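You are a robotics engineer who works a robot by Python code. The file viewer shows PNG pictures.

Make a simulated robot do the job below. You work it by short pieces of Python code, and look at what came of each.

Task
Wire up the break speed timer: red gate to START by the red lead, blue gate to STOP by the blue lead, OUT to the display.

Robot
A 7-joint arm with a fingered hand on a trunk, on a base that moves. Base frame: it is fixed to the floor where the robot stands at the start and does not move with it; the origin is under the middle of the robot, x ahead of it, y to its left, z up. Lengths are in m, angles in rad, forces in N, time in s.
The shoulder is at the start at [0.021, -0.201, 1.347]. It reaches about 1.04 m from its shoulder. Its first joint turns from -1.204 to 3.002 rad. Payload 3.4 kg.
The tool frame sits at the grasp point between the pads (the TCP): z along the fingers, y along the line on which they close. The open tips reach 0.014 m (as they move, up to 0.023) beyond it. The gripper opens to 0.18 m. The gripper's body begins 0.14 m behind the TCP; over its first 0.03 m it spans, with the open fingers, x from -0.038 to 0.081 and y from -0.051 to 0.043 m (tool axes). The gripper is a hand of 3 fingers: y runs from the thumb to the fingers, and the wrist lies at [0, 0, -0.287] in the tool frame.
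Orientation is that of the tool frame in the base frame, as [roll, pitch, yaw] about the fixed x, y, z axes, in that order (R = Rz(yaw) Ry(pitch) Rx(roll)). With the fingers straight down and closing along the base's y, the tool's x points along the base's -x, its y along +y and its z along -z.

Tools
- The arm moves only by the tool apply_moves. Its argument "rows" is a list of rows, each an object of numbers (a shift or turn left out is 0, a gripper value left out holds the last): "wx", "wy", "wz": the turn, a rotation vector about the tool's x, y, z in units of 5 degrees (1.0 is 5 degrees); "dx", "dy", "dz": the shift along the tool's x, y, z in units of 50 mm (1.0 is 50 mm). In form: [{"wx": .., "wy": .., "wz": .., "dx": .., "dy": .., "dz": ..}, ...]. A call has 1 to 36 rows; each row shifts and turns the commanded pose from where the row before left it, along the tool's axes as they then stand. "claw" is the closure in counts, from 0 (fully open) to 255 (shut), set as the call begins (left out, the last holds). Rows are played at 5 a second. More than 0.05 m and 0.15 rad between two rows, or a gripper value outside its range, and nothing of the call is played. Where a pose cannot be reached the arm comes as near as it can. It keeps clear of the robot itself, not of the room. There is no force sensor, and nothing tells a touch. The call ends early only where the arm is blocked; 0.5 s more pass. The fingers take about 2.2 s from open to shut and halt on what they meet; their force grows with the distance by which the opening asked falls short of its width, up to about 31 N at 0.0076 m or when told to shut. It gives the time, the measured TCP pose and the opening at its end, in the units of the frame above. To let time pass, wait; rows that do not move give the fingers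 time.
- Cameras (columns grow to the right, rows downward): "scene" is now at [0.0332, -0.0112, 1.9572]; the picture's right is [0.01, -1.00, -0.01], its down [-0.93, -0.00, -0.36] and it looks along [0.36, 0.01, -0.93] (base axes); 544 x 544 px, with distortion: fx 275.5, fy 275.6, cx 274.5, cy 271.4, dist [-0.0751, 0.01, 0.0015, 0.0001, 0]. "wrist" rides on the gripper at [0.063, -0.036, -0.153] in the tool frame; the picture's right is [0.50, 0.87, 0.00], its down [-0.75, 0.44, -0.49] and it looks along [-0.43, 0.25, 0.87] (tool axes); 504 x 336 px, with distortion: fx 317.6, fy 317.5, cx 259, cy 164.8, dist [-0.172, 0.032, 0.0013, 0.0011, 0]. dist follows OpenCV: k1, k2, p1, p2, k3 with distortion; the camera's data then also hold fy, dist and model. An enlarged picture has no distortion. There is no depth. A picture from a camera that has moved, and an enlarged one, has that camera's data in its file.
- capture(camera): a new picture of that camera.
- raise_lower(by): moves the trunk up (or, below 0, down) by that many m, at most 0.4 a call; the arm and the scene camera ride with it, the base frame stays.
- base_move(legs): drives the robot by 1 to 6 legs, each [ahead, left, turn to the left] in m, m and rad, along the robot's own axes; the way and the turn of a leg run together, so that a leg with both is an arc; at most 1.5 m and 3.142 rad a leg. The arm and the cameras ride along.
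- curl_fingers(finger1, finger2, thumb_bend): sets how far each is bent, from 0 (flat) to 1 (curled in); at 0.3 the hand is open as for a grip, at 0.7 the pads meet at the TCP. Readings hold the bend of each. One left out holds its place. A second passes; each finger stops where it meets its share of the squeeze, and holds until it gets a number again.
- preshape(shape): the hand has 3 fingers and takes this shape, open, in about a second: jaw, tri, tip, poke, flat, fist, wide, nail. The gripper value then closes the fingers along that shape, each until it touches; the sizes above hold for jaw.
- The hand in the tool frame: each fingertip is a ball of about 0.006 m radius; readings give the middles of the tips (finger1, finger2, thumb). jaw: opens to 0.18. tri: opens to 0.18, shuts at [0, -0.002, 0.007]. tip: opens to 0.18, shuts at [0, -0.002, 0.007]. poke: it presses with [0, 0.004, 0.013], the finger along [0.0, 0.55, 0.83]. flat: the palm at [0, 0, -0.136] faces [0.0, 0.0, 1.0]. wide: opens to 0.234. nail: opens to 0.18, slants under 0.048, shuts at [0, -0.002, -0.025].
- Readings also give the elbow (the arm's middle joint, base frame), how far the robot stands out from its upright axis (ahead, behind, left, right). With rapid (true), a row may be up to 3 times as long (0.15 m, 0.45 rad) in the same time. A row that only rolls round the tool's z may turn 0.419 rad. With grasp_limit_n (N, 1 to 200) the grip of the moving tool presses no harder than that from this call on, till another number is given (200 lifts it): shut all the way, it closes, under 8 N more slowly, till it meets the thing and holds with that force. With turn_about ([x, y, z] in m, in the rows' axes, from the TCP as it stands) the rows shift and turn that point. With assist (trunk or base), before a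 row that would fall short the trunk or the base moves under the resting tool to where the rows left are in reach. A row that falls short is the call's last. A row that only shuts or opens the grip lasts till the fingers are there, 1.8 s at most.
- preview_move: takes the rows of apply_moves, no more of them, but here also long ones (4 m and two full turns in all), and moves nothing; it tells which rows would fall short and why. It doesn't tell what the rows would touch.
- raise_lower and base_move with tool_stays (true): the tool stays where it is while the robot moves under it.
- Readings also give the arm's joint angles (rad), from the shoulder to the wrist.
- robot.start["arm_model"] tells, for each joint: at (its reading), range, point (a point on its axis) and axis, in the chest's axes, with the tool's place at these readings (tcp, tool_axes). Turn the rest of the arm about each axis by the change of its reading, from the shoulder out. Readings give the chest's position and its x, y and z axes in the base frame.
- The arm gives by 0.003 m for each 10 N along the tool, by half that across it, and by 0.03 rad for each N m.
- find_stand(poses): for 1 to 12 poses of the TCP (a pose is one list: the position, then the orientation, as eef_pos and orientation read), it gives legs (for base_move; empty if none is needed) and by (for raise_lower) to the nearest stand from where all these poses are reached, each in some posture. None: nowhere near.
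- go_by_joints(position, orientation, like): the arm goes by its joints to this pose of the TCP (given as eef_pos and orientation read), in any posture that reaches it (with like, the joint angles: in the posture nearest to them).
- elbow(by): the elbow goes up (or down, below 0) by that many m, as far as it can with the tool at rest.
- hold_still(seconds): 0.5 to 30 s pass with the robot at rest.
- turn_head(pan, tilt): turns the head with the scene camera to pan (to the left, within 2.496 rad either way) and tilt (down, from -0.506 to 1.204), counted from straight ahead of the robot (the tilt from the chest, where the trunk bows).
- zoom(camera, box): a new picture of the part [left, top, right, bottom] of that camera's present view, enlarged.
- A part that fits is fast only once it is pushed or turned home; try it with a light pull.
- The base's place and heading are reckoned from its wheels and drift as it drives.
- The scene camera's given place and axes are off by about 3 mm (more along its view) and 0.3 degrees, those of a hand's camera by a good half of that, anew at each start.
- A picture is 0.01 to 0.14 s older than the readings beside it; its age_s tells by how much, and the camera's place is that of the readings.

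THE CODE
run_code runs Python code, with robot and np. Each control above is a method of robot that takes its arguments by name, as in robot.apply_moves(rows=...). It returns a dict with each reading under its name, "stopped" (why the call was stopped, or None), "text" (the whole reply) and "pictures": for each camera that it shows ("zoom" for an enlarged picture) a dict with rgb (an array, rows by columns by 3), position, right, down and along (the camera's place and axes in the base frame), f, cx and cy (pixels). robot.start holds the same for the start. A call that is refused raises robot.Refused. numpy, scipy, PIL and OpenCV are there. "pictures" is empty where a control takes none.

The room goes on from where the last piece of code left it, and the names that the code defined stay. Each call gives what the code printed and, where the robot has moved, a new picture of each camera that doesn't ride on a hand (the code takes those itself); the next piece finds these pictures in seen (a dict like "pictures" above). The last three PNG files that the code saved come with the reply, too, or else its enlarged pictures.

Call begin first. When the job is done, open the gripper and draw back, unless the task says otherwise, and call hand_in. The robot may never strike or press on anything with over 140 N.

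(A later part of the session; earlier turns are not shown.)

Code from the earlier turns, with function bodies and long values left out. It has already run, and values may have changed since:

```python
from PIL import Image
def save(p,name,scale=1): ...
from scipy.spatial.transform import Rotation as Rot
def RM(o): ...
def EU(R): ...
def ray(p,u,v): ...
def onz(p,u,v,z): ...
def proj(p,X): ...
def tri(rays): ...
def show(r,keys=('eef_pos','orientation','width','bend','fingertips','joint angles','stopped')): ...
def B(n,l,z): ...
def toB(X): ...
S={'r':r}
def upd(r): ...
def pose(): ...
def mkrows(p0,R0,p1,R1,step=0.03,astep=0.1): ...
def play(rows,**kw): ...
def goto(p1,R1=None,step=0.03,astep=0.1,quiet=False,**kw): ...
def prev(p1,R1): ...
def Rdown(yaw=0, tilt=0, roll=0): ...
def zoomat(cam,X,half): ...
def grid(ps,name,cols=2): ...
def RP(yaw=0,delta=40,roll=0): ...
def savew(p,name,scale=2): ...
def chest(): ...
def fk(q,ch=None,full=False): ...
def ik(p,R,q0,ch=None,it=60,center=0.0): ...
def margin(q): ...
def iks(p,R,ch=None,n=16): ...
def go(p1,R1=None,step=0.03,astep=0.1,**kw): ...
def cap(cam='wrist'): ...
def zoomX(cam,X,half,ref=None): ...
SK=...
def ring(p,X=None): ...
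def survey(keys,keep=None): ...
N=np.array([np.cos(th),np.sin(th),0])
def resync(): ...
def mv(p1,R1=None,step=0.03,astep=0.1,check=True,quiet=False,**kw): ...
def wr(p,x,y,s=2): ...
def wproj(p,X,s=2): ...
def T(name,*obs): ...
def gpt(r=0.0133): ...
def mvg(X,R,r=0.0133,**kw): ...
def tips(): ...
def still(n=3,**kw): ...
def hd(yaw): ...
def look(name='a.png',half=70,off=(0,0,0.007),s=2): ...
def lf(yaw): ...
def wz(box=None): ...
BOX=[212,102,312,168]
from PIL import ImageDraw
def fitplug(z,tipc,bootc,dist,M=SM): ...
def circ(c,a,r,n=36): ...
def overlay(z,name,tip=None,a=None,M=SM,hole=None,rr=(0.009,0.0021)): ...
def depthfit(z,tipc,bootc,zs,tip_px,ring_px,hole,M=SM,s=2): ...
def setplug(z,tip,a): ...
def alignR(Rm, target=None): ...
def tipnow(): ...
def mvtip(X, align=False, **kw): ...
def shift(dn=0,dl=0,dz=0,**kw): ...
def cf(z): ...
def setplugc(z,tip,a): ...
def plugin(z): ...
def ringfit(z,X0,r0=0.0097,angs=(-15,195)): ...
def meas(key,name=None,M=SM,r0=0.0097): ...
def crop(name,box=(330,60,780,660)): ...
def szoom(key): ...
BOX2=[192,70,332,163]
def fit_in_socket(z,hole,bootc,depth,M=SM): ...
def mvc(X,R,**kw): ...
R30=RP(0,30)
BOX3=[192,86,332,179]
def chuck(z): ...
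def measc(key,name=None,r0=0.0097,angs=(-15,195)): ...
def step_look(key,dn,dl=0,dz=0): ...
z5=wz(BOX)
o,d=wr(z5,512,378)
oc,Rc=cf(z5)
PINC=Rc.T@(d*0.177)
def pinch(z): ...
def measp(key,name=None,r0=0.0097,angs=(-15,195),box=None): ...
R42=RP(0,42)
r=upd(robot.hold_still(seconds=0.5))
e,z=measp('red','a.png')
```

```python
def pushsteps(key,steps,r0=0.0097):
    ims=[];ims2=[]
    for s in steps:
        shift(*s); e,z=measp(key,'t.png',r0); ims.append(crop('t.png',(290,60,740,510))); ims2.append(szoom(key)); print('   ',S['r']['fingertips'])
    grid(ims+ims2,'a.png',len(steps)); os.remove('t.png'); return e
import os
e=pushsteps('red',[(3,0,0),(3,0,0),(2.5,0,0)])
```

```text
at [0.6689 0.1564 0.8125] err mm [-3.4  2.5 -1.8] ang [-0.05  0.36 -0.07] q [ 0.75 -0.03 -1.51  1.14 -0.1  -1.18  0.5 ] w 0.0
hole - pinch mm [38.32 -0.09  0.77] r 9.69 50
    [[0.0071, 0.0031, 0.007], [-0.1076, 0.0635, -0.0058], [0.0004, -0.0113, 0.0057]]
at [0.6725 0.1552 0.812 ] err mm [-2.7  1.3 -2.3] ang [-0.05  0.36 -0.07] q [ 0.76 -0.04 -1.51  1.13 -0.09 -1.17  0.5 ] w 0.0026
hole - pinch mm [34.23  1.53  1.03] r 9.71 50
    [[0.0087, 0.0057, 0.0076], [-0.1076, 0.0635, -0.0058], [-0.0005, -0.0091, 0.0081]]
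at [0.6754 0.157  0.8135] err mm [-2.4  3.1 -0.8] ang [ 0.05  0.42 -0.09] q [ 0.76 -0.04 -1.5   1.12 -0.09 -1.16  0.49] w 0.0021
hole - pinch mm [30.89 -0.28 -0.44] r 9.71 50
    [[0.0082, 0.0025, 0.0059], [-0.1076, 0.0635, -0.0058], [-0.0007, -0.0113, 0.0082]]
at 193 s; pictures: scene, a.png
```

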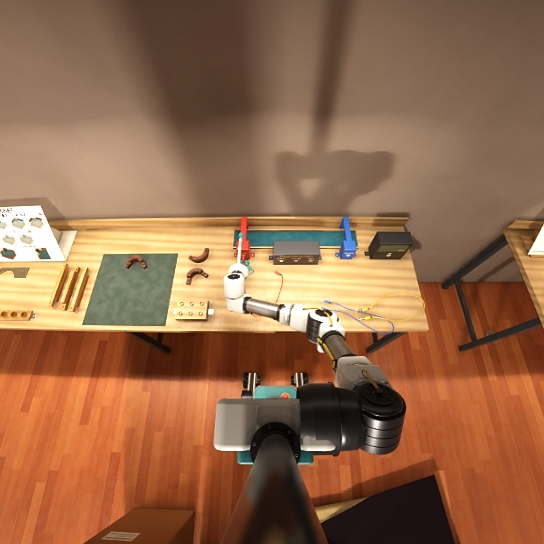

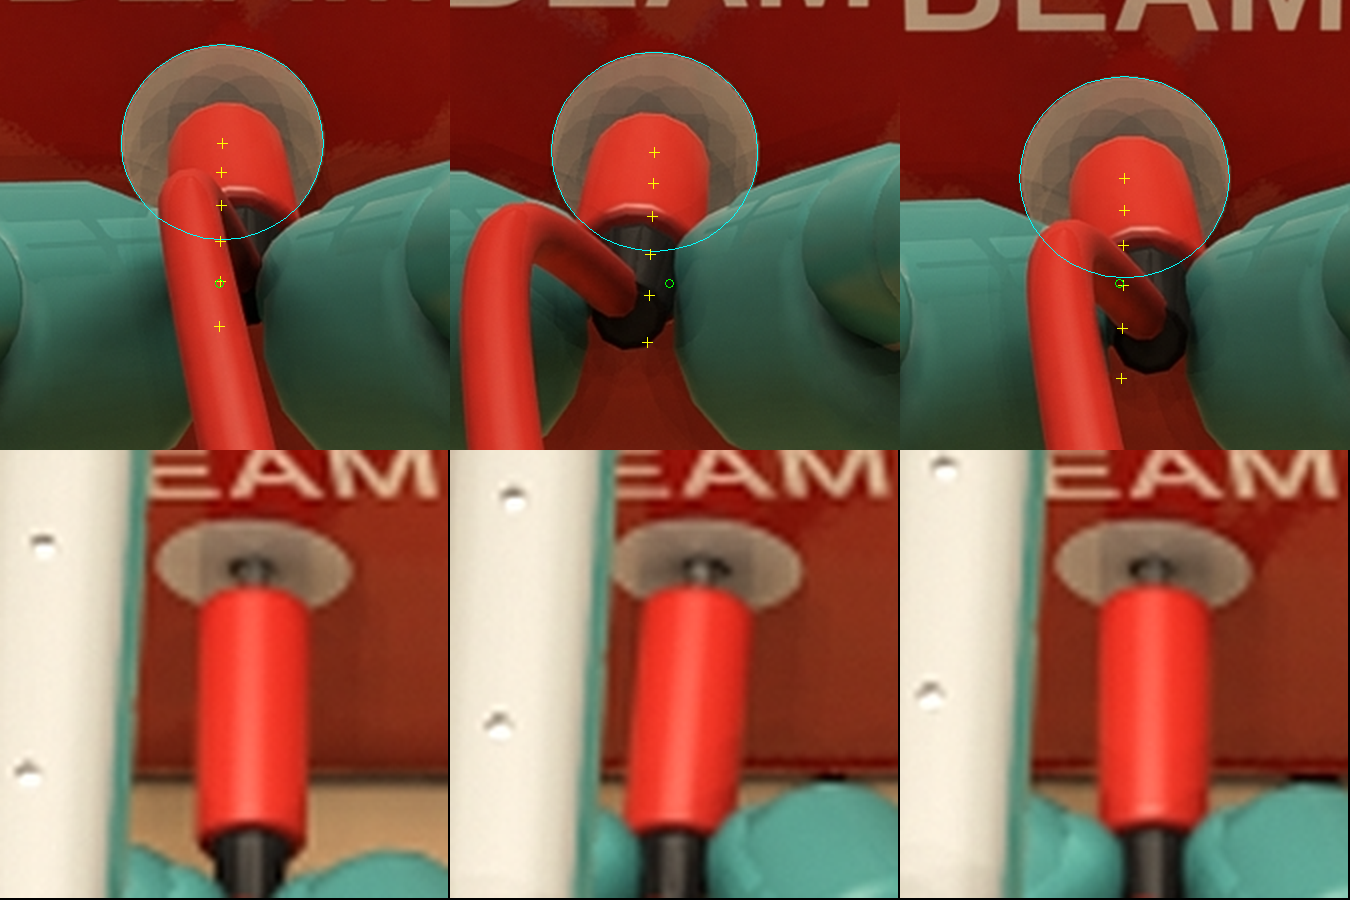

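```python
e=pushsteps('red',[(2,0,-0.3),(2,0,-0.3),(2,0,0)])
```

```text
at [0.6762 0.1551 0.8116] err mm [-3.5  1.2 -2.4] ang [ 0.17  0.55 -0.03] q [ 0.76 -0.04 -1.5   1.11 -0.09 -1.16  0.49] w 0.0036
hole - pinch mm [28.93  0.58  1.42] r 9.65 50
    [[0.01, 0.006, 0.0097], [-0.1076, 0.0635, -0.0058], [-0.0008, -0.0093, 0.0065]]
at [0.68   0.1562 0.8106] err mm [-1.7  2.3 -3.1] ang [ 0.17  0.55 -0.03] q [ 0.76 -0.05 -1.5   1.1  -0.09 -1.15  0.49] w 0.0023
hole - pinch mm [26.62  0.04  1.96] r 9.69 46
    [[0.0086, 0.0042, 0.0065], [-0.1076, 0.0635, -0.0058], [0.0009, -0.0092, 0.0082]]
at [0.6819 0.1543 0.8118] err mm [-1.8  0.4 -1.9] ang [ 0.17  0.55 -0.03] q [ 0.76 -0.05 -1.5   1.1  -0.08 -1.14  0.49] w 0.003
hole - pinch mm [24.6   1.28  1.84] r 9.69 45
    [[0.0091, 0.0065, 0.0095], [-0.1076, 0.0635, -0.0058], [-0.0005, -0.009, 0.0075]]
at 196 s; pictures: scene, a.png
```

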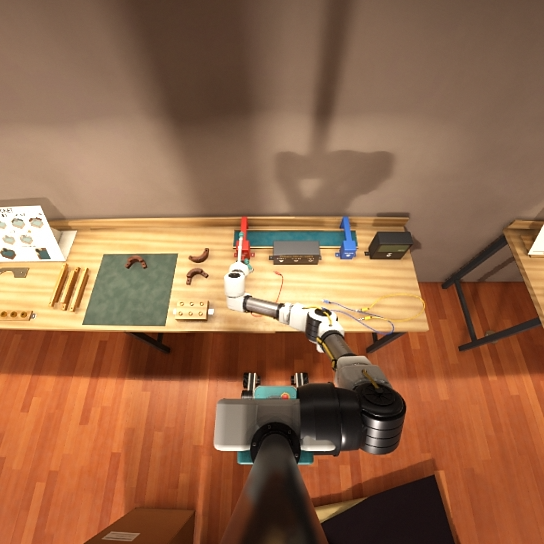

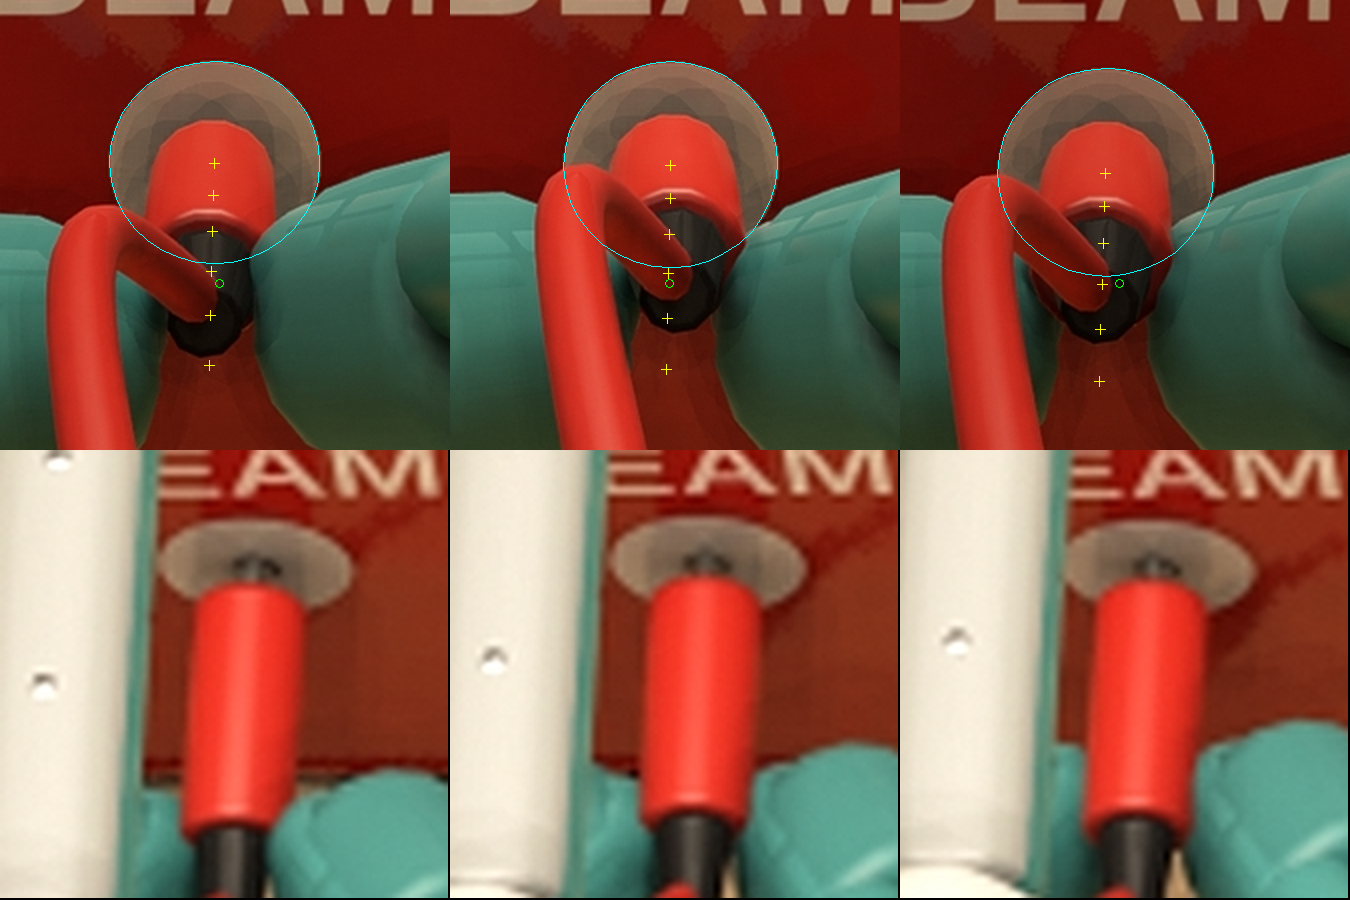

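```python
shift(-1,0.5,1.3)
r=upd(robot.curl_fingers(finger1=0.73,thumb_bend=0.73)); r=upd(robot.hold_still(seconds=1.0)); show(r); t=tips(); print(t,np.linalg.norm(t[0]-t[2]))
e,z=measp('red','a.png'); grid([szoom('red')],'b.png',1)
```

```text
at [0.6808 0.1547 0.8132] err mm [-1.9  0.2 -1.8] ang [ 0.17  0.55 -0.03] q [ 0.76 -0.05 -1.5   1.1  -0.08 -1.15  0.49] w 0.0031
eef_pos [0.5072, 0.4797, 0.8108] | orientation [2.647, 0.692, 2.971] | width 0.0016 | bend [0.67, 0.1, 0.72] | fingertips [[0.0093, 0.0081, 0.0077], [-0.1076, 0.0635, -0.0058], [-0.0001, -0.005, 0.0059]] | joint angles [0.763, -0.047, -1.503, 1.101, -0.084, -1.152, 0.489] | stopped None | 
[[0.6844 0.1634 0.8026]
 [0.7618 0.1528 0.9066]
 [0.6841 0.1473 0.805 ]] 0.01622374802565674
hole - pinch mm [23.45  3.3   2.78] r 9.57 39
at 199 s; pictures: scene, a.png, b.png
```

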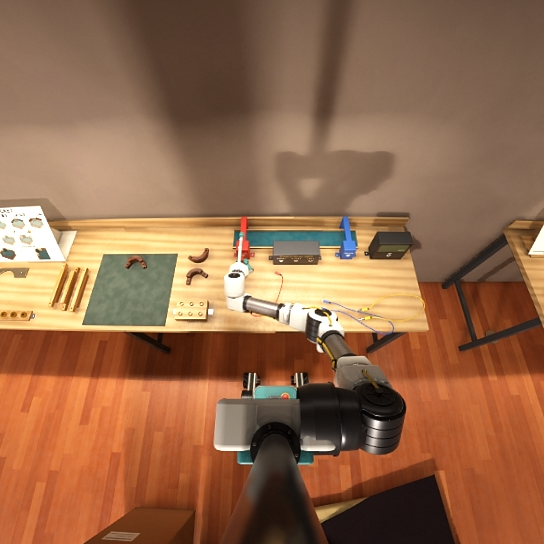

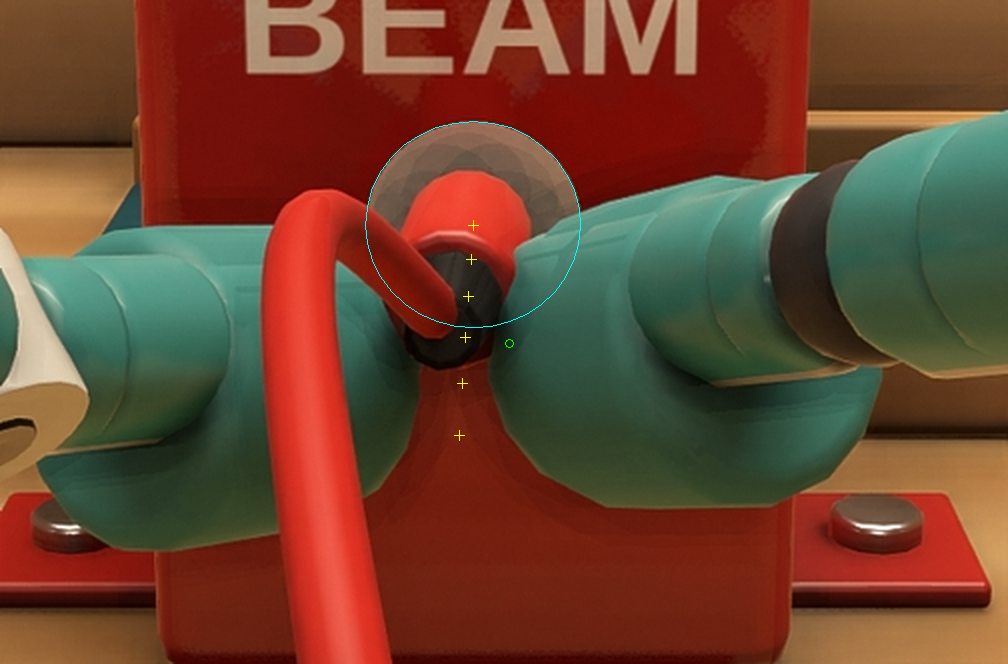

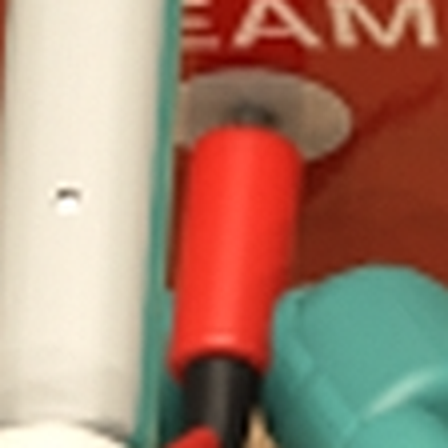

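```python
e=pushsteps('red',[(0,-1,-3.5),(2,0,0),(2,0,0)])
```

```text
at [0.6802 0.1506 0.8094] err mm [-2.5 -2.8 -2.1] ang [-0.12  0.49 -0.24] q [ 0.76 -0.04 -1.5   1.1  -0.09 -1.15  0.49] w 0.0009
hole - pinch mm [24.68  3.97  3.79] r 9.61 39
    [[0.0091, 0.0104, 0.0084], [-0.1076, 0.0635, -0.0058], [-0.0005, -0.0029, 0.0063]]
at [0.6803 0.1504 0.809 ] err mm [-4.4 -3.  -2.5] ang [-0.12  0.49 -0.24] q [ 0.76 -0.04 -1.5   1.1  -0.09 -1.14  0.49] w 0.0006
hole - pinch mm [24.49  4.32  4.26] r 9.64 39
    [[0.0091, 0.0104, 0.0084], [-0.1076, 0.0635, -0.0058], [-0.0005, -0.0029, 0.0063]]
at [0.6818 0.1513 0.8093] err mm [-4.9 -2.1 -2.2] ang [-0.19  0.48 -0.27] q [ 0.76 -0.05 -1.5   1.09 -0.08 -1.14  0.49] w 0.0004
hole - pinch mm [23.99  4.48  4.6 ] r 9.64 39
    [[0.0091, 0.01, 0.0075], [-0.1076, 0.0635, -0.0058], [-0.0005, -0.0029, 0.0063]]
at 201 s; pictures: scene, a.png
```

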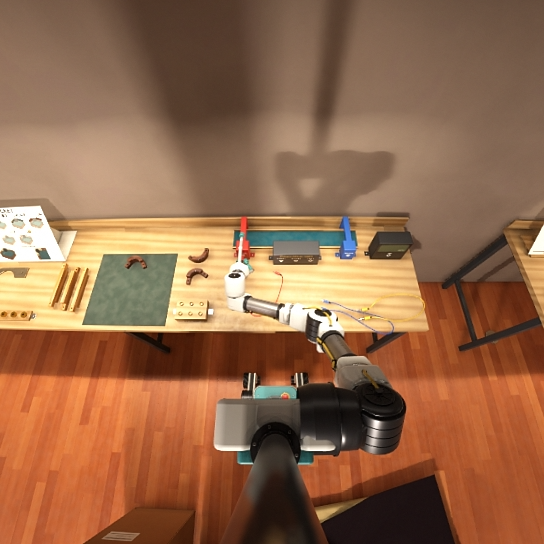

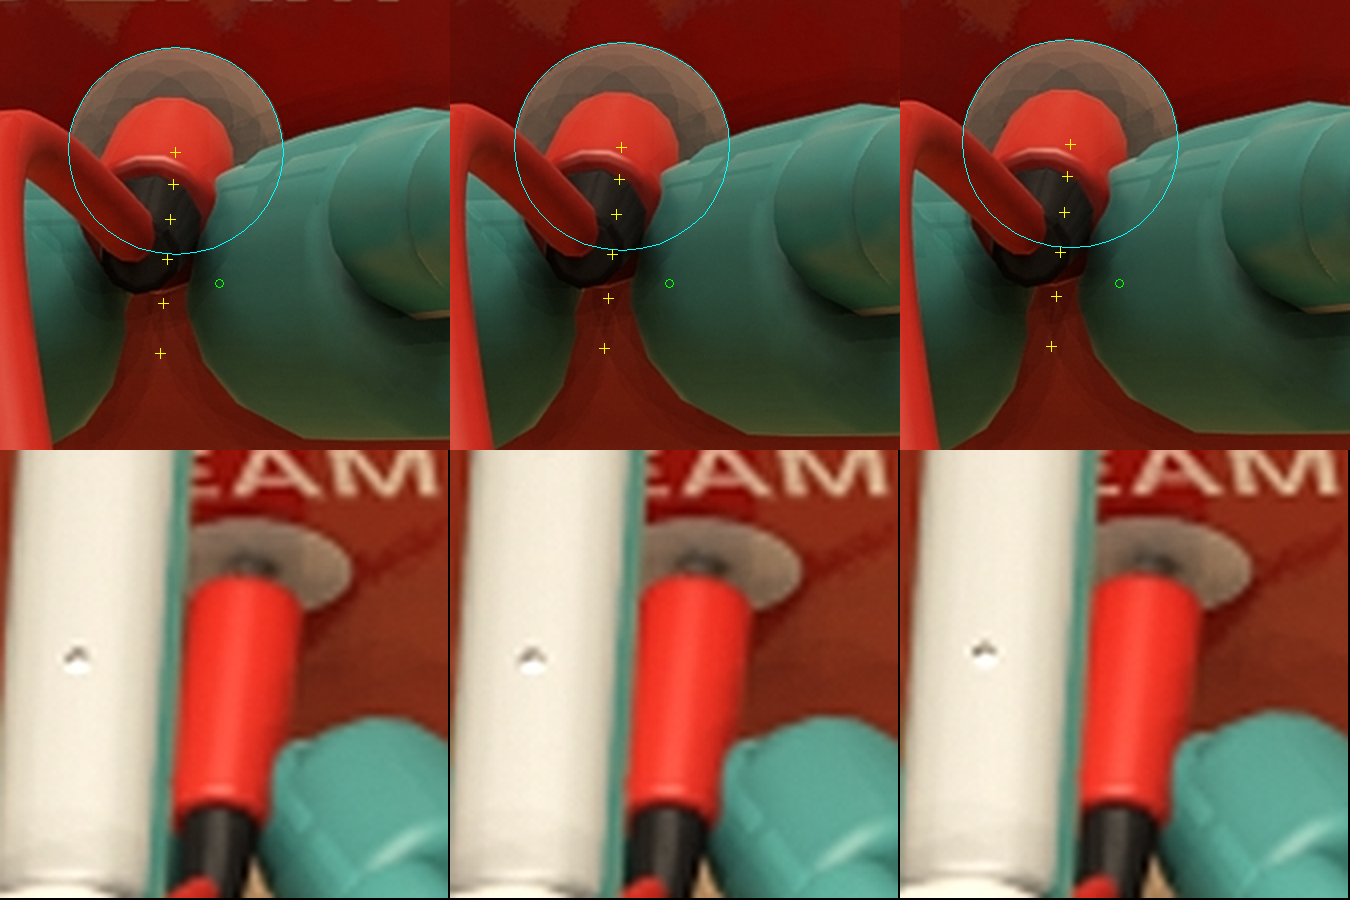

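```python
shift(-3,0,0)
r=upd(robot.curl_fingers(finger1=0.63,thumb_bend=0.63)); show(r)
mvg(SK['red']+B(-0.045,0,0.03),R42,step=0.01)
mvg(SK['red']+B(-0.09,0,0.07),R42,step=0.02)
r=still(10,claw=218); show(r)
def RQ(yaw=0,delta=12,roll=0): return Rdown(yaw,90-delta,roll)@Rot.from_euler('z',-90,degrees=True).as_matrix()
q0=np.array(S['r']['joint angles'])
for k in SK:
    q,e=ik(SK[k]-N*0.04,RQ(0,12),q0+np.array([0,0,0,0,0,0,-2.0]),center=0.3,it=90); pts=fk(q,None,True)[2]
    print(k,q.round(2),round(e,4),toB(pts[3]).round(2),toB(pts[4]).round(2),toB(pts[5]).round(2))
prev(SK['red']+B(-0.09,0,0.07),RQ(0,20))
grid([szoom('red')],'b.png',1)
```

```text
at [0.6818 0.1513 0.8093] err mm [-2.  -2.1 -2.2] ang [-0.19  0.48 -0.27] q [ 0.76 -0.05 -1.5   1.09 -0.09 -1.14  0.49] w 0.0003
eef_pos [0.5079, 0.4817, 0.81] | orientation [2.64, 0.694, 2.969] | width 0.0237 | bend [0.63, 0.1, 0.63] | fingertips [[0.0188, 0.0117, 0.0069], [-0.1076, 0.0635, -0.0058], [0.0002, -0.0223, 0.0072]] | joint angles [0.761, -0.047, -1.501, 1.094, -0.089, -1.14, 0.492] | stopped None | 
at [0.6633 0.157  0.8443] err mm [-1.6  0.7 -1. ] ang [ 0.02  0.38 -0.03] q [ 0.77 -0.01 -1.49  1.26 -0.07 -1.26  0.47] w 0.0237
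at [0.6192 0.1583 0.8836] err mm [-0.6  1.9 -1.7] ang [ 0.02  0.38 -0.03] q [ 0.74  0.03 -1.47  1.48 -0.09 -1.44  0.44] w 0.0237
eef_pos [0.4499, 0.4536, 0.884] | orientation [2.64, 0.694, 2.969] | width 0.0278 | bend [0.64, 0.64, 0.64] | fingertips [[0.0169, 0.0087, 0.0068], [-0.0169, 0.0094, 0.0072], [-0.0005, -0.0193, 0.0064]] | joint angles [0.744, 0.031, -1.471, 1.478, -0.093, -1.44, 0.438] | stopped None | 
red [ 0.52 -0.14 -1.38  0.69 -1.1  -1.   -1.03] 0.0 [ 0.21 -0.11  1.02] [ 0.27 -0.05  0.94] [0.39 0.16 0.87]
START [ 0.33  0.32 -1.18  1.21 -1.2  -0.9  -1.12] 0.0 [ 0.15 -0.29  1.  ] [ 0.22 -0.23  0.92] [ 0.36 -0.03  0.87]
STOP [ 0.31  0.47 -1.15  1.28 -1.21 -0.85 -1.05] 0.0 [ 0.14 -0.34  1.01] [ 0.21 -0.29  0.93] [ 0.36 -0.1   0.87]
OUT [ 0.31  0.6  -1.14  1.31 -1.24 -0.79 -0.93] 0.0 [ 0.13 -0.39  1.03] [ 0.2  -0.35  0.95] [ 0.36 -0.17  0.87]
blue [ 0.43  0.86 -1.21  1.13 -1.49 -0.64 -0.39] 0.0 [ 0.14 -0.47  1.1 ] [ 0.22 -0.47  1.01] [ 0.39 -0.35  0.87]
IN [ 0.71  0.91 -1.6   0.62 -1.9  -0.73  0.45] 0.0 [ 0.19 -0.48  1.15] [ 0.25 -0.54  1.07] [ 0.39 -0.56  0.87]
every row is in reach
fingertips at the last pose, as now bent (base frame): [[0.464, 0.439, 0.866], [0.446, 0.468, 0.865], [0.463, 0.458, 0.892]]
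at 210 s; pictures: scene, b.png
```

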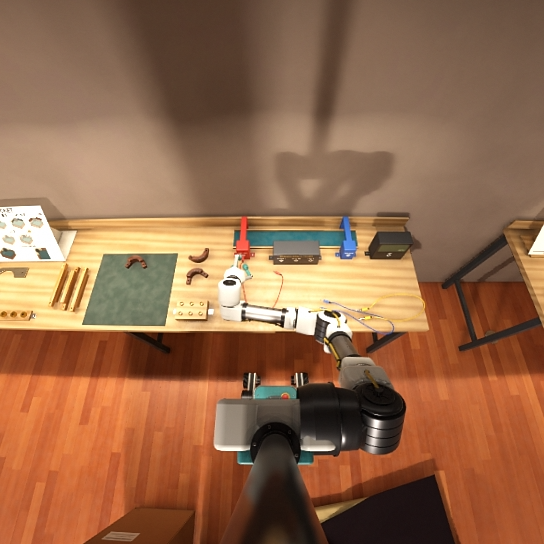

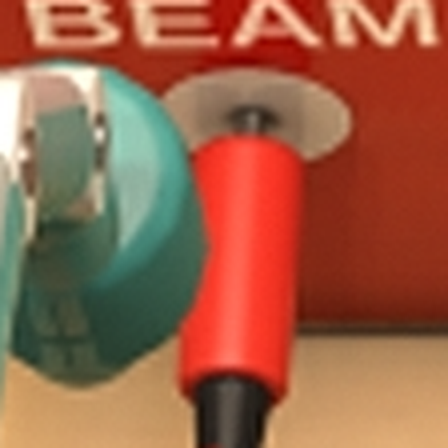

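```python
C7=np.array([0,0,0.007])
def mv7(X,R,**kw): return mv(np.array(X)-R@C7,R,**kw)
mv7(SK['red']+B(-0.08,0,0.06),RQ(0,25),step=0.02)
Rq=RQ(0,12)
mv7(SK['red']+B(-0.04,0,0.03),Rq,step=0.012,astep=0.06)
savew(cap(),'a.png'); e,z=measc('red','b.png',angs=(0,360))
zs=zoomX('scene',B(0.55,0.1,0.81),70); save(zs,'c.png',1.5)
```

```text
at [0.6222 0.1582 0.8667] err mm [-2.   1.9 -1.9] ang [-0.06  0.34 -0.04] q [ 1.13 -0.04 -2.22  1.42  0.02 -1.45 -0.93] w 0.0278
at [0.6616 0.158  0.8377] err mm [-2.1  1.6  0.6] ang [ 0.    0.33 -0.09] q [ 0.92 -0.11 -2.21  0.98 -0.29 -1.35 -0.84] w 0.0278
hole - chuck mm [ 41.84  -1.53 -31.27] r 9.67 22
at 217 s; pictures: scene, a.png, b.png, c.png
```

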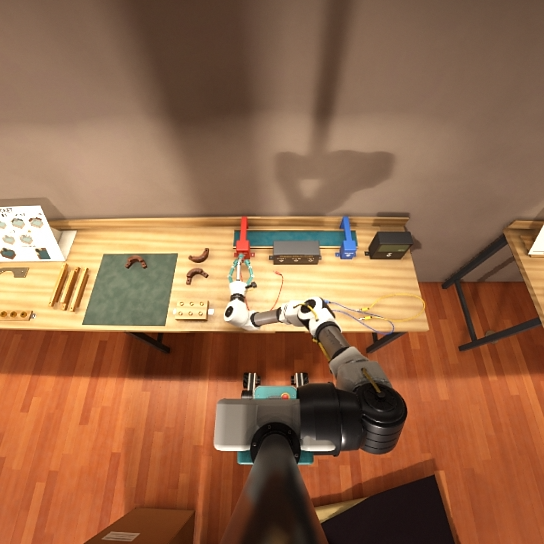

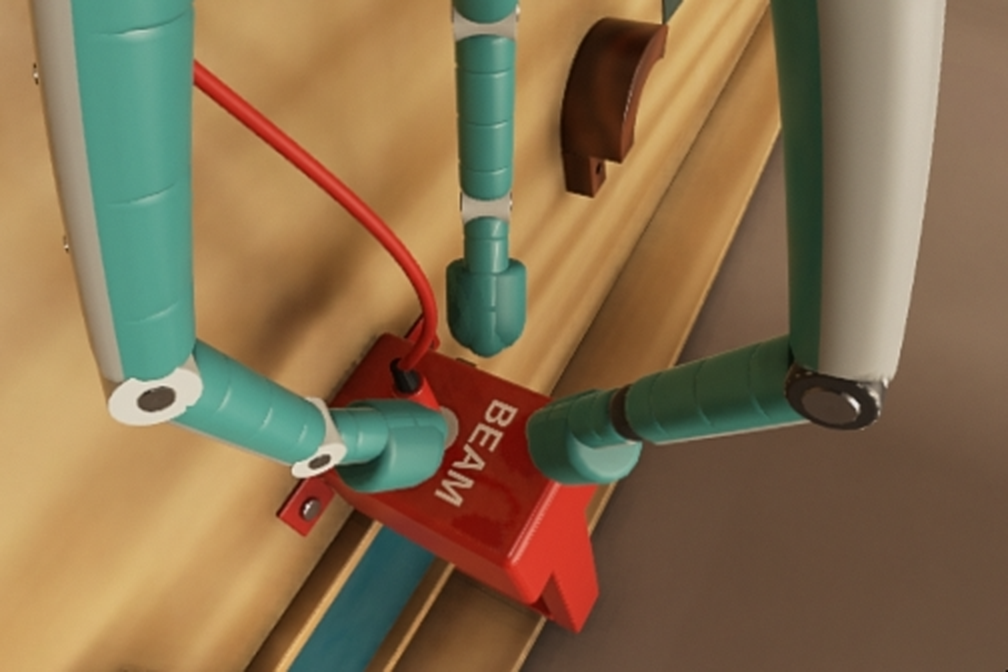

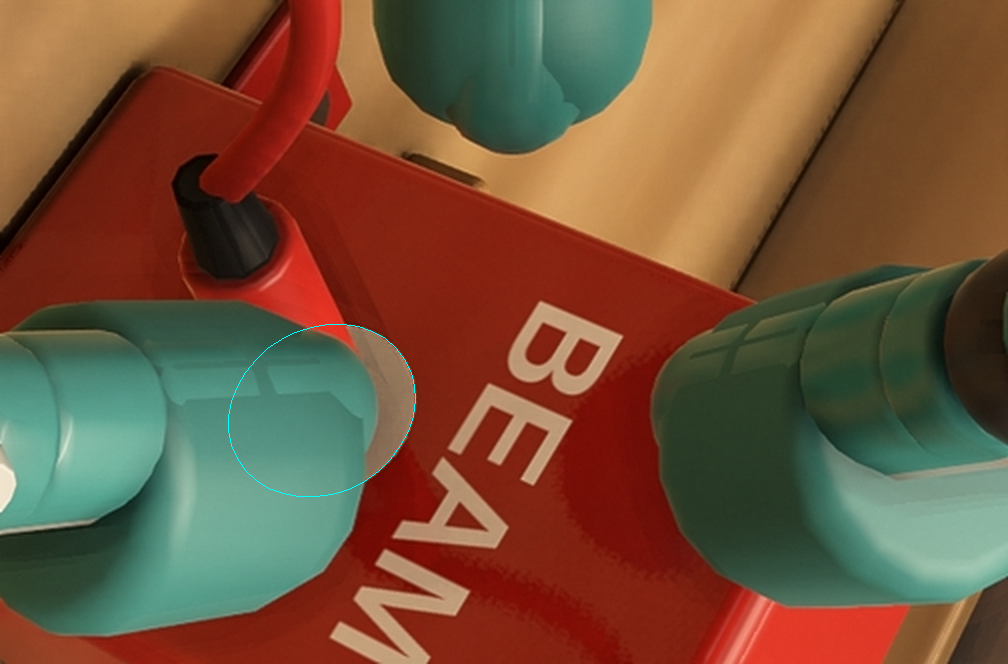

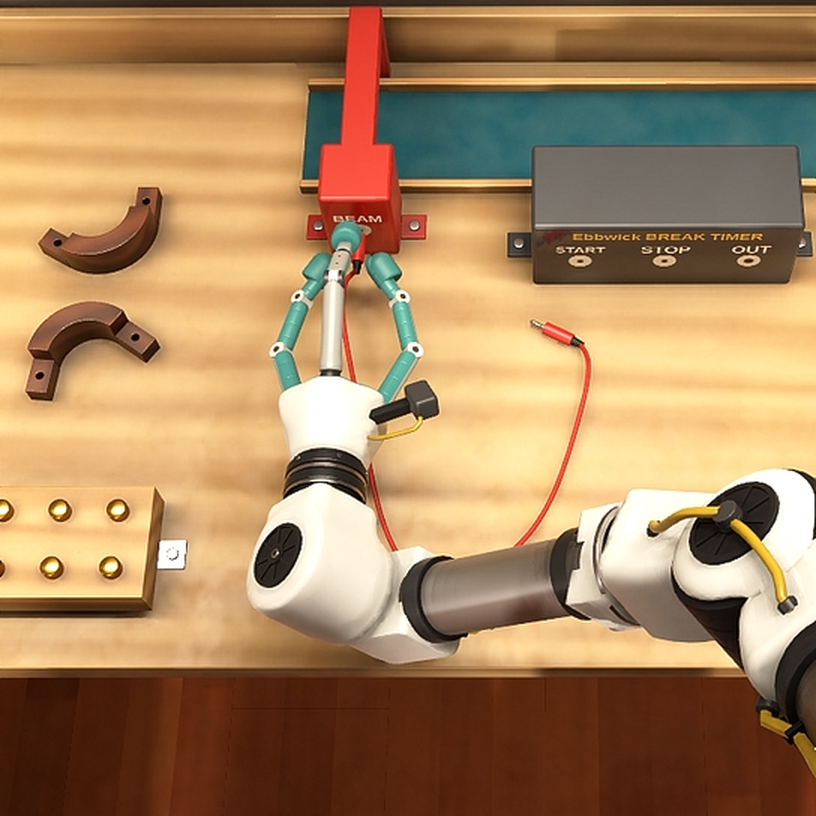

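```python
def clear(q=None):
    q=np.array(S['r']['joint angles']) if q is None else q
    p,R,pts,axs=fk(q,None,True)
    blk=pts[5]-0.066*axs[5]
    return dict(block=toB(blk).round(3),ax6=toB(axs[5]).round(2),wrist=toB(pts[5]).round(3),fore=toB(pts[4]).round(3),elbow=toB(pts[3]).round(3))
print(clear())
q0=np.array(S['r']['joint angles'])
for d in (12,16,20):
    q,e=ik(SK['red']-N*0.04,RQ(0,d),q0); print(d,q.round(2),clear(q))
for q3 in (-2.5,-1.8,-1.4,-1.0):
    qq=q0.copy(); qq[2]=q3; qq[0]=0.92+(q3+2.21)*-0.5
    q,e=ik(SK['red']-N*0.04,RQ(0,14),qq); print(q.round(2),round(e,4),clear(q))
zs=zoomX('scene',B(0.4,0.1,0.85),35); save(zs,'c.png',1.5)
```

```text
{'block': array([0.369, 0.119, 0.851]), 'ax6': array([0.16, 0.67, 0.73]), 'wrist': array([0.38 , 0.164, 0.899]), 'fore': array([ 0.35 , -0.056,  1.016]), 'elbow': array([ 0.312, -0.127,  1.103])}
12 [ 0.87 -0.16 -2.25  0.81 -0.31 -1.26 -0.76] {'block': array([0.38 , 0.109, 0.821]), 'ax6': array([0.14, 0.72, 0.68]), 'wrist': array([0.39 , 0.156, 0.865]), 'fore': array([ 0.342, -0.051,  0.998]), 'elbow': array([ 0.295, -0.112,  1.088])}
16 [ 0.9  -0.12 -2.21  0.9  -0.26 -1.24 -0.82] {'block': array([0.381, 0.112, 0.838]), 'ax6': array([0.2 , 0.68, 0.71]), 'wrist': array([0.395, 0.156, 0.885]), 'fore': array([ 0.349, -0.057,  1.009]), 'elbow': array([ 0.306, -0.123,  1.096])}
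20 [ 0.93 -0.1  -2.18  0.97 -0.2  -1.23 -0.88] {'block': array([0.383, 0.115, 0.856]), 'ax6': array([0.26, 0.63, 0.73]), 'wrist': array([0.401, 0.156, 0.904]), 'fore': array([ 0.356, -0.062,  1.019]), 'elbow': array([ 0.315, -0.132,  1.104])}
[ 0.95 -0.17 -2.37  0.88 -0.15 -1.28 -0.72] 0.0 {'block': array([0.381, 0.107, 0.833]), 'ax6': array([0.16, 0.75, 0.64]), 'wrist': array([0.392, 0.156, 0.875]), 'fore': array([ 0.355, -0.046,  1.018]), 'elbow': array([ 0.312, -0.109,  1.109])}
[ 0.79 -0.11 -2.02  0.82 -0.47 -1.2  -0.89] 0.0 {'block': array([0.38 , 0.115, 0.825]), 'ax6': array([0.19, 0.63, 0.75]), 'wrist': array([0.392, 0.156, 0.875]), 'fore': array([ 0.329, -0.06 ,  0.984]), 'elbow': array([ 0.281, -0.125,  1.07 ])}
[ 0.7  -0.1  -1.82  0.78 -0.65 -1.14 -0.97] 0.0 {'block': array([0.379, 0.119, 0.822]), 'ax6': array([0.2 , 0.57, 0.8 ]), 'wrist': array([0.392, 0.156, 0.875]), 'fore': array([ 0.312, -0.062,  0.968]), 'elbow': array([ 0.26 , -0.127,  1.051])}
[ 0.62 -0.1  -1.61  0.76 -0.83 -1.08 -1.03] 0.0 {'block': array([0.378, 0.122, 0.82 ]), 'ax6': array([0.21, 0.52, 0.83]), 'wrist': array([0.392, 0.156, 0.875]), 'fore': array([ 0.294, -0.06 ,  0.954]), 'elbow': array([ 0.239, -0.125,  1.036])}
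at 217 s; pictures: c.png
```

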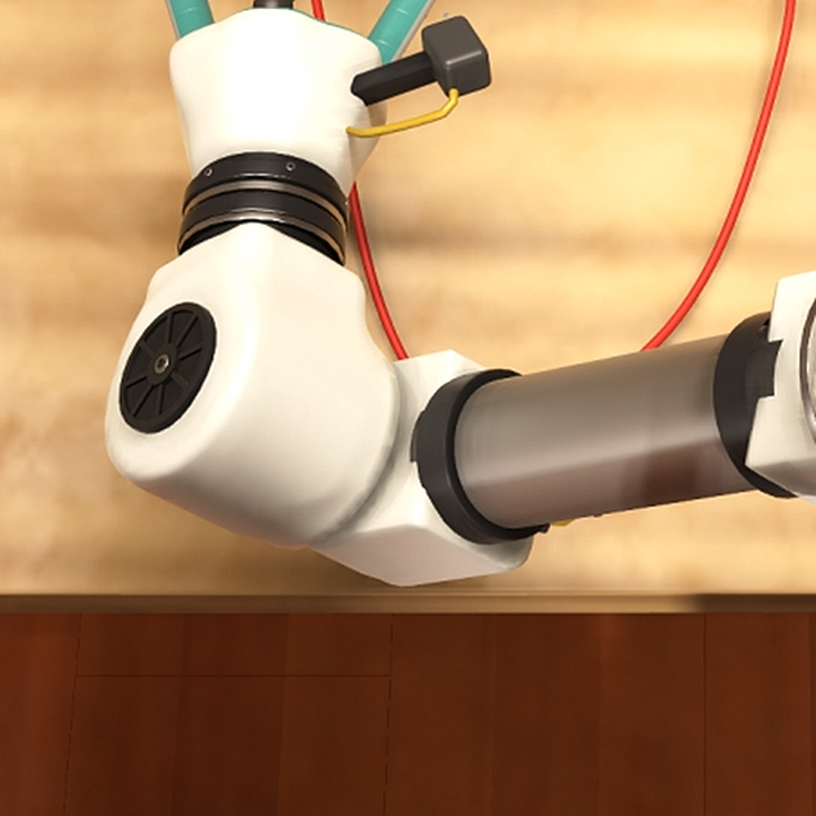

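```python
z=wz(BOX3); o,d=wr(z,513,292); oc,Rc=cf(z); CHC=Rc.T@(d*0.1765)
Rq=RQ(0,16)
mv7(SK['red']+B(-0.036,-0.0015,0.02),Rq,step=0.01); print(clear())
mv7(SK['red']+B(-0.036,-0.0015,0.003),Rq,step=0.006); print(clear())
def measq(key,name=None,r0=0.0097):
    z=wz(BOX3); X,rad,n=ringfit(z,SK[key],r0,(0,360)); e=toB(X-chuck(z))*1000
    print('hole - chuck mm',e.round(2),'r',round(rad*1000,2),n,'| by reading',(toB(SK[key]-pose()[0]-pose()[1]@C7)*1000).round(1)); z['H']=X
    if n<12: X=SK[key]; rad=r0
    if name:
        overlay(z,name,hole=X,rr=(rad,))
        im=Image.open(name); d=ImageDraw.Draw(im)
        for s in (0,0.01,0.02,0.03,0.04,0.05):
            u,v=wproj(z,X-N*s); d.line([u-5,v,u+5,v],fill=(255,255,0)); d.line([u,v-5,u,v+5],fill=(255,255,0))
        u,v=wproj(z,chuck(z)); d.ellipse([u-4,v-4,u+4,v+4],outline=(0,255,0))
        im.save(name)
    return e,z
e,z=measq('red')
shift(e[0]-38,e[1],e[2]-0.5); upd(robot.hold_still(seconds=0.5)); e,z=measq('red','a.png'); grid([szoom('red')],'b.png',1)
```

```text
at [0.6654 0.1565 0.8262] err mm [-2.4  1.7 -1.4] ang [-0.   -0.   -0.04] q [ 0.9  -0.09 -2.12  0.99 -0.3  -1.29 -0.91] w 0.0278
{'block': array([0.374, 0.121, 0.857]), 'ax6': array([0.22, 0.62, 0.75]), 'wrist': array([0.389, 0.162, 0.907]), 'fore': array([ 0.349, -0.061,  1.014]), 'elbow': array([ 0.309, -0.134,  1.098])}
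at [0.6661 0.1565 0.8093] err mm [-1.7  1.6 -1.3] ang [ 0.06 -0.   -0.04] q [ 0.87 -0.11 -2.14  0.91 -0.31 -1.25 -0.88] w 0.0278
{'block': array([0.375, 0.119, 0.841]), 'ax6': array([0.21, 0.64, 0.74]), 'wrist': array([0.389, 0.162, 0.89 ]), 'fore': array([ 0.343, -0.057,  1.004]), 'elbow': array([ 0.3  , -0.125,  1.09 ])}
hole - chuck mm [38.73  0.21 -4.08] r 9.75 32 | by reading [37.7 -0.1 -1.7]
at [0.6648 0.1567 0.8058] err mm [-3.8  1.6 -0.2] ang [-0.   -0.   -0.04] q [ 0.86 -0.12 -2.14  0.89 -0.32 -1.25 -0.87] w 0.0278
hole - chuck mm [38.77  0.06  0.79] r 9.72 25 | by reading [39.3 -0.3  2. ]
at 220 s; pictures: scene, a.png, b.png
```

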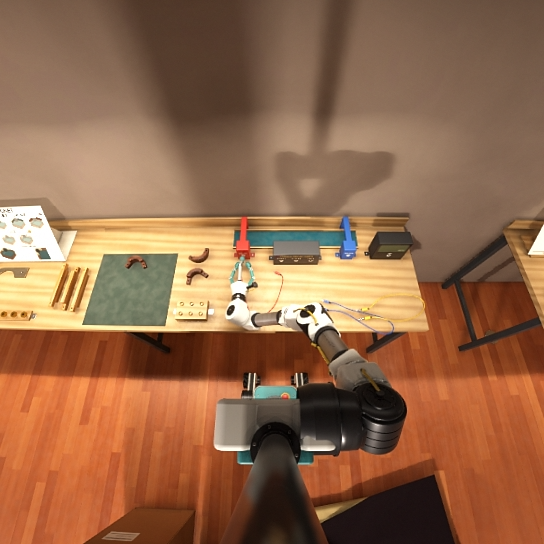

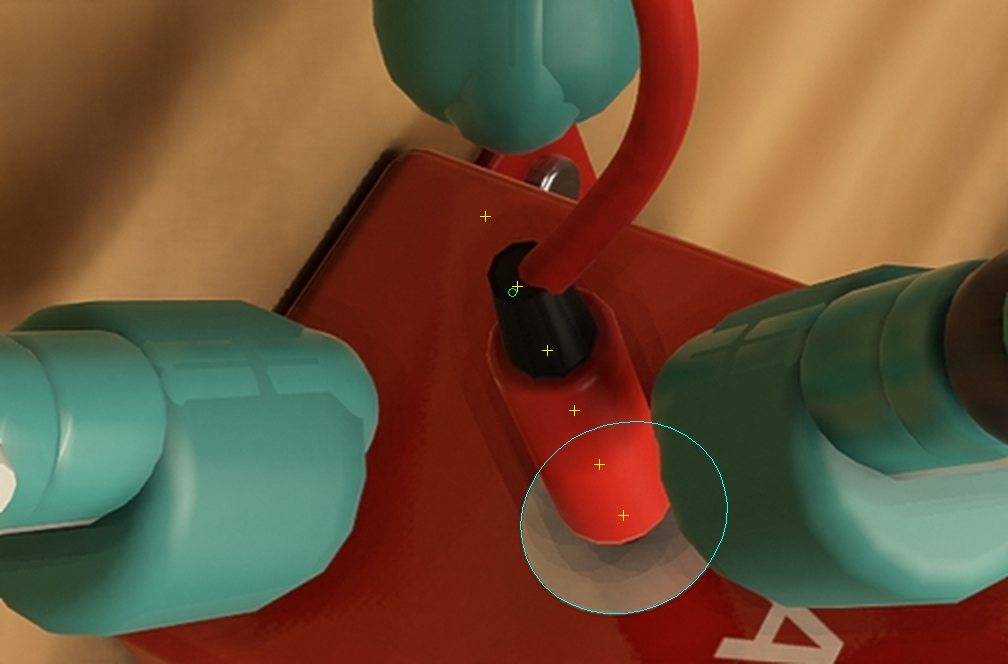

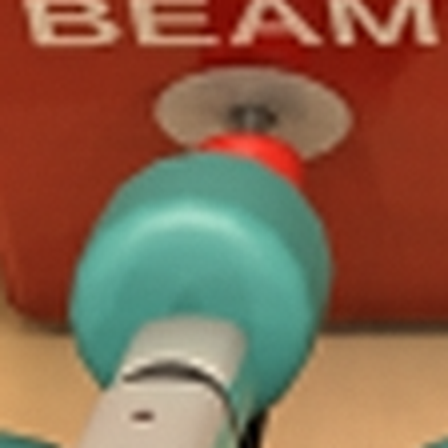

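```python
shift(1.5,0,0.6)
r=still(8,claw=255,grasp_limit_n=200); show(r); upd(robot.hold_still(seconds=0.5)); show(S['r'])
e,z=measq('red','a.png'); grid([szoom('red')],'b.png',1)
```

```text
at [0.6677 0.1559 0.8059] err mm [-2.3  0.9 -0.7] ang [-0.   -0.   -0.04] q [ 0.86 -0.12 -2.14  0.88 -0.31 -1.24 -0.87] w 0.0278
eef_pos [0.4931, 0.4764, 0.8071] | orientation [-1.847, 0.001, -1.033] | width 0.0072 | bend [0.7, 0.7, 0.68] | fingertips [[0.0063, 0.0043, 0.0069], [-0.0059, 0.0034, 0.0054], [0.0001, -0.0056, 0.0041]] | joint angles [0.864, -0.124, -2.147, 0.878, -0.318, -1.241, -0.864] | stopped None | 
eef_pos [0.4931, 0.4764, 0.8071] | orientation [-1.847, 0.001, -1.033] | width 0.0072 | bend [0.7, 0.7, 0.68] | fingertips [[0.0063, 0.0043, 0.0069], [-0.0059, 0.0034, 0.0054], [0.0001, -0.0056, 0.0041]] | joint angles [0.864, -0.124, -2.147, 0.878, -0.318, -1.241, -0.864] | stopped None | 
hole - chuck mm [37.5  -0.09 -0.72] r 9.76 27 | by reading [36.2  0.2  0.4]
at 224 s; pictures: scene, a.png, b.png
```

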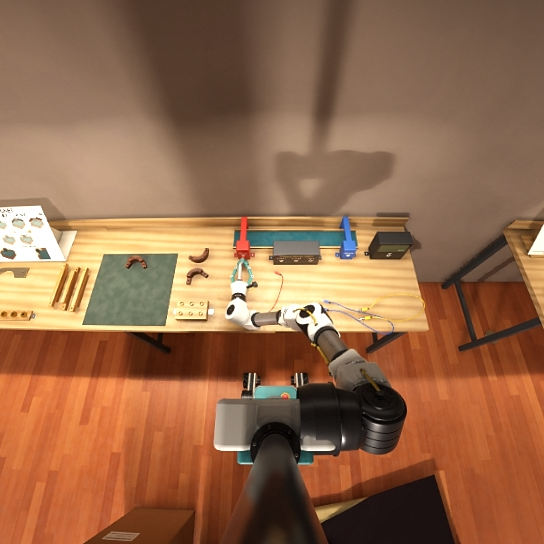

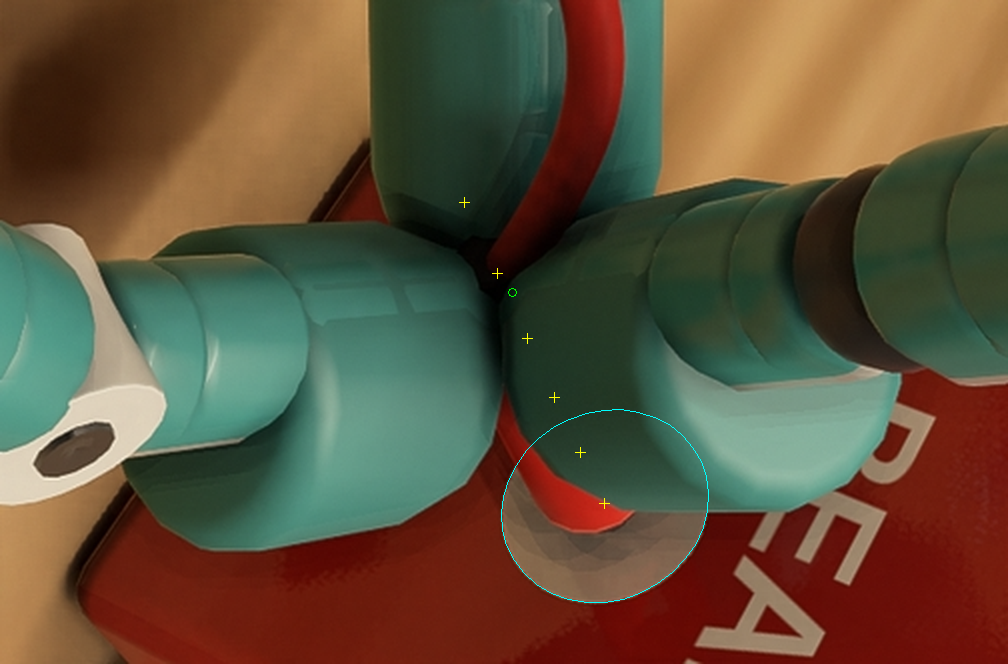

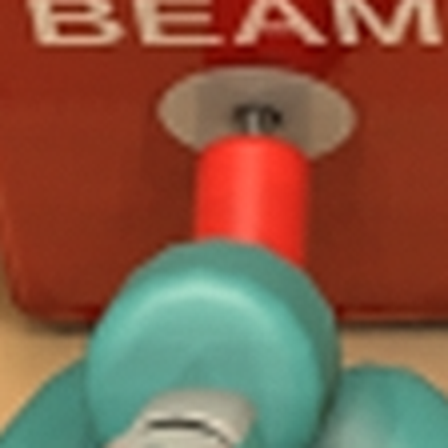

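```python
def pushq(key,steps,r0=0.0097):
    ims=[];ims2=[]
    for s in steps:
        shift(*s); e,z=measq(key,'t.png',r0); ims.append(crop('t.png',(330,200,780,650))); ims2.append(szoom(key)); print('   ',S['r']['fingertips'])
    grid(ims+ims2,'a.png',len(steps)); os.remove('t.png'); return e
e=pushq('red',[(3,0,0),(3,0,0),(3,0,0)])
```

```text
at [0.6673 0.1567 0.808 ] err mm [-5.8  1.7  1.4] ang [ 0.   -0.17  0.02] q [ 0.86 -0.13 -2.14  0.87 -0.32 -1.24 -0.87] w 0.0074
hole - chuck mm [35.64 -1.08 -0.37] r 9.68 27 | by reading [36.6 -0.4 -0.5]
    [[0.0063, 0.0043, 0.0069], [-0.0059, 0.0034, 0.0054], [-0.0001, -0.0058, 0.004]]
at [0.6677 0.157  0.8081] err mm [-8.4  2.   1.5] ang [ 0.06 -0.17  0.02] q [ 0.86 -0.13 -2.14  0.87 -0.32 -1.23 -0.86] w 0.0077
hole - chuck mm [35.51 -1.37 -0.8 ] r 9.73 29 | by reading [36.1 -0.7 -0.6]
    [[0.0047, 0.005, 0.0056], [-0.0062, 0.0032, 0.0063], [0.0002, -0.0052, 0.0036]]
at [0.6707 0.1584 0.8067] err mm [-8.4  3.3  0.1] ang [ 0.06 -0.17  0.02] q [ 0.86 -0.13 -2.14  0.86 -0.32 -1.23 -0.86] w 0.0079
hole - chuck mm [33.42 -2.21 -0.3 ] r 9.65 29 | by reading [33.1 -2.   0.8]
    [[0.0047, 0.005, 0.0056], [-0.0053, 0.003, 0.0061], [0.0002, -0.0052, 0.0036]]
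at 226 s; pictures: scene, a.png
```

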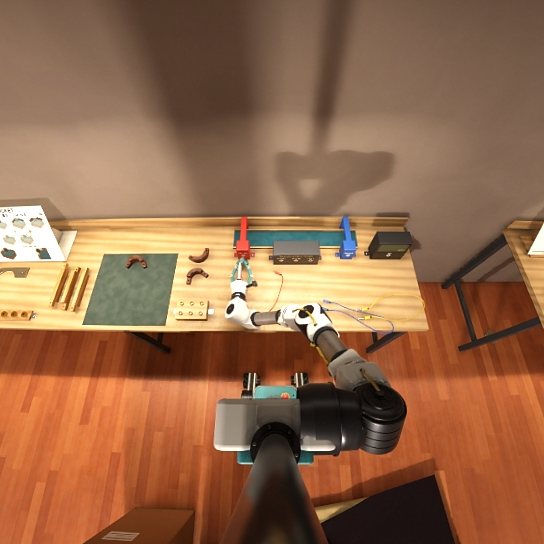

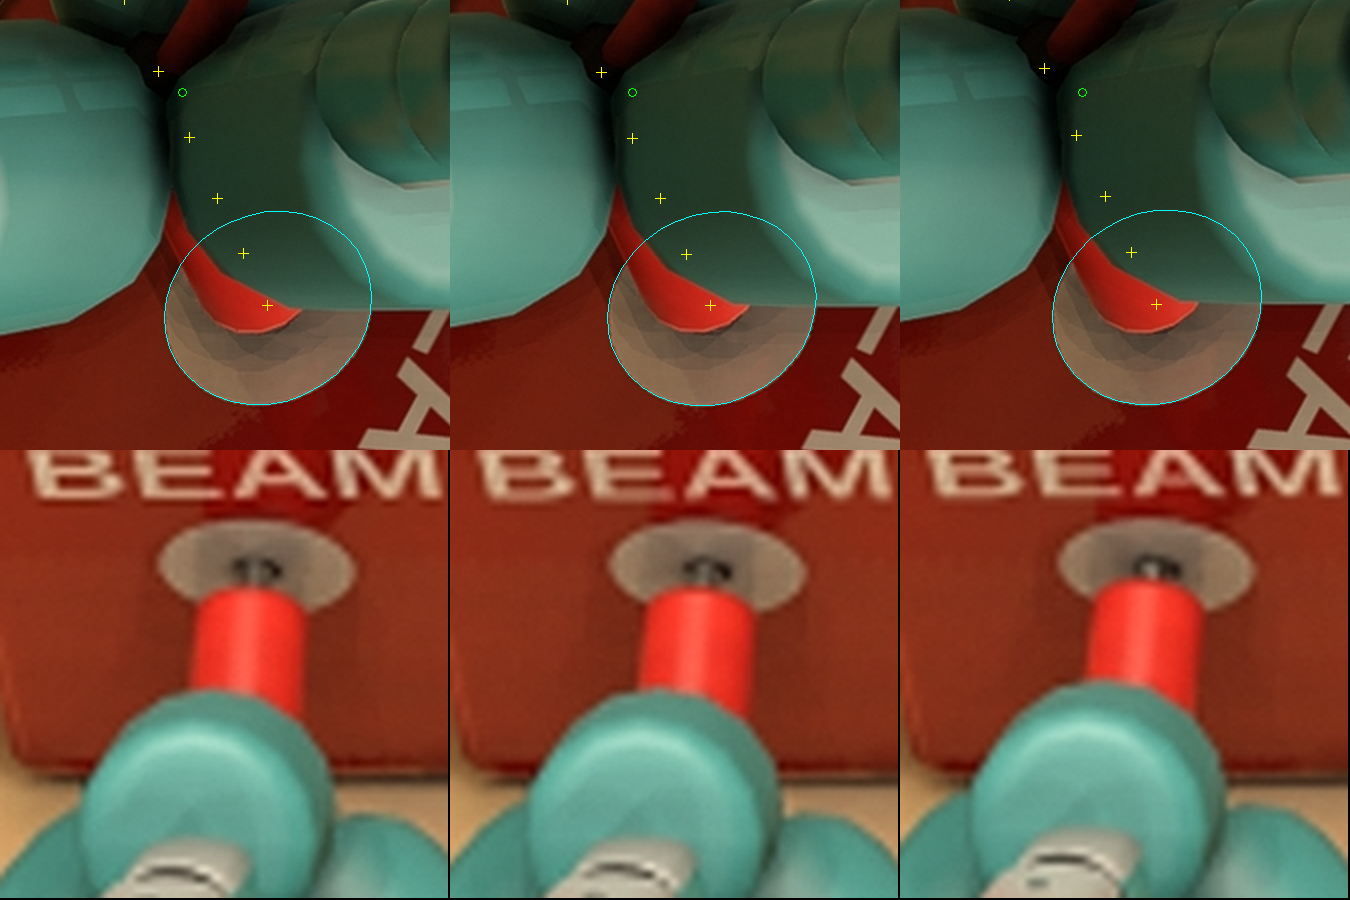

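```python
e=pushq('red',[(0,-2,0),(1.5,-0.5,-0.5),(1.5,0,0)])
```

```text
at [0.6705 0.1578 0.8076] err mm [-8.6  4.8  1. ] ang [ 0.   -0.06  0.14] q [ 0.86 -0.13 -2.14  0.86 -0.32 -1.22 -0.86] w 0.0079
hole - chuck mm [32.76 -1.71 -0.34] r 9.63 28 | by reading [33.3 -1.5 -0.1]
    [[0.0047, 0.005, 0.0056], [-0.0064, 0.0024, 0.0061], [0.0002, -0.0052, 0.0036]]
at [0.6734 0.157  0.8061] err mm [-7.2  4.5  0. ] ang [ 0.06 -0.12  0.14] q [ 0.86 -0.13 -2.14  0.86 -0.32 -1.22 -0.86] w 0.0078
hole - chuck mm [30.92 -0.57 -0.14] r 9.7 26 | by reading [30.4 -0.7  1.4]
    [[0.0047, 0.005, 0.0056], [-0.0064, 0.0024, 0.0061], [0.0002, -0.0052, 0.0036]]
at [0.6742 0.1571 0.8066] err mm [-7.8  4.5  0.5] ang [ 0.06 -0.12  0.14] q [ 0.86 -0.13 -2.14  0.85 -0.32 -1.21 -0.86] w 0.0079
hole - chuck mm [30.67 -0.38 -0.97] r 9.74 25 | by reading [29.6 -0.8  0.9]
    [[0.0047, 0.005, 0.0056], [-0.0064, 0.0024, 0.0061], [0.0002, -0.0052, 0.0036]]
at 227 s; pictures: scene, a.png
```

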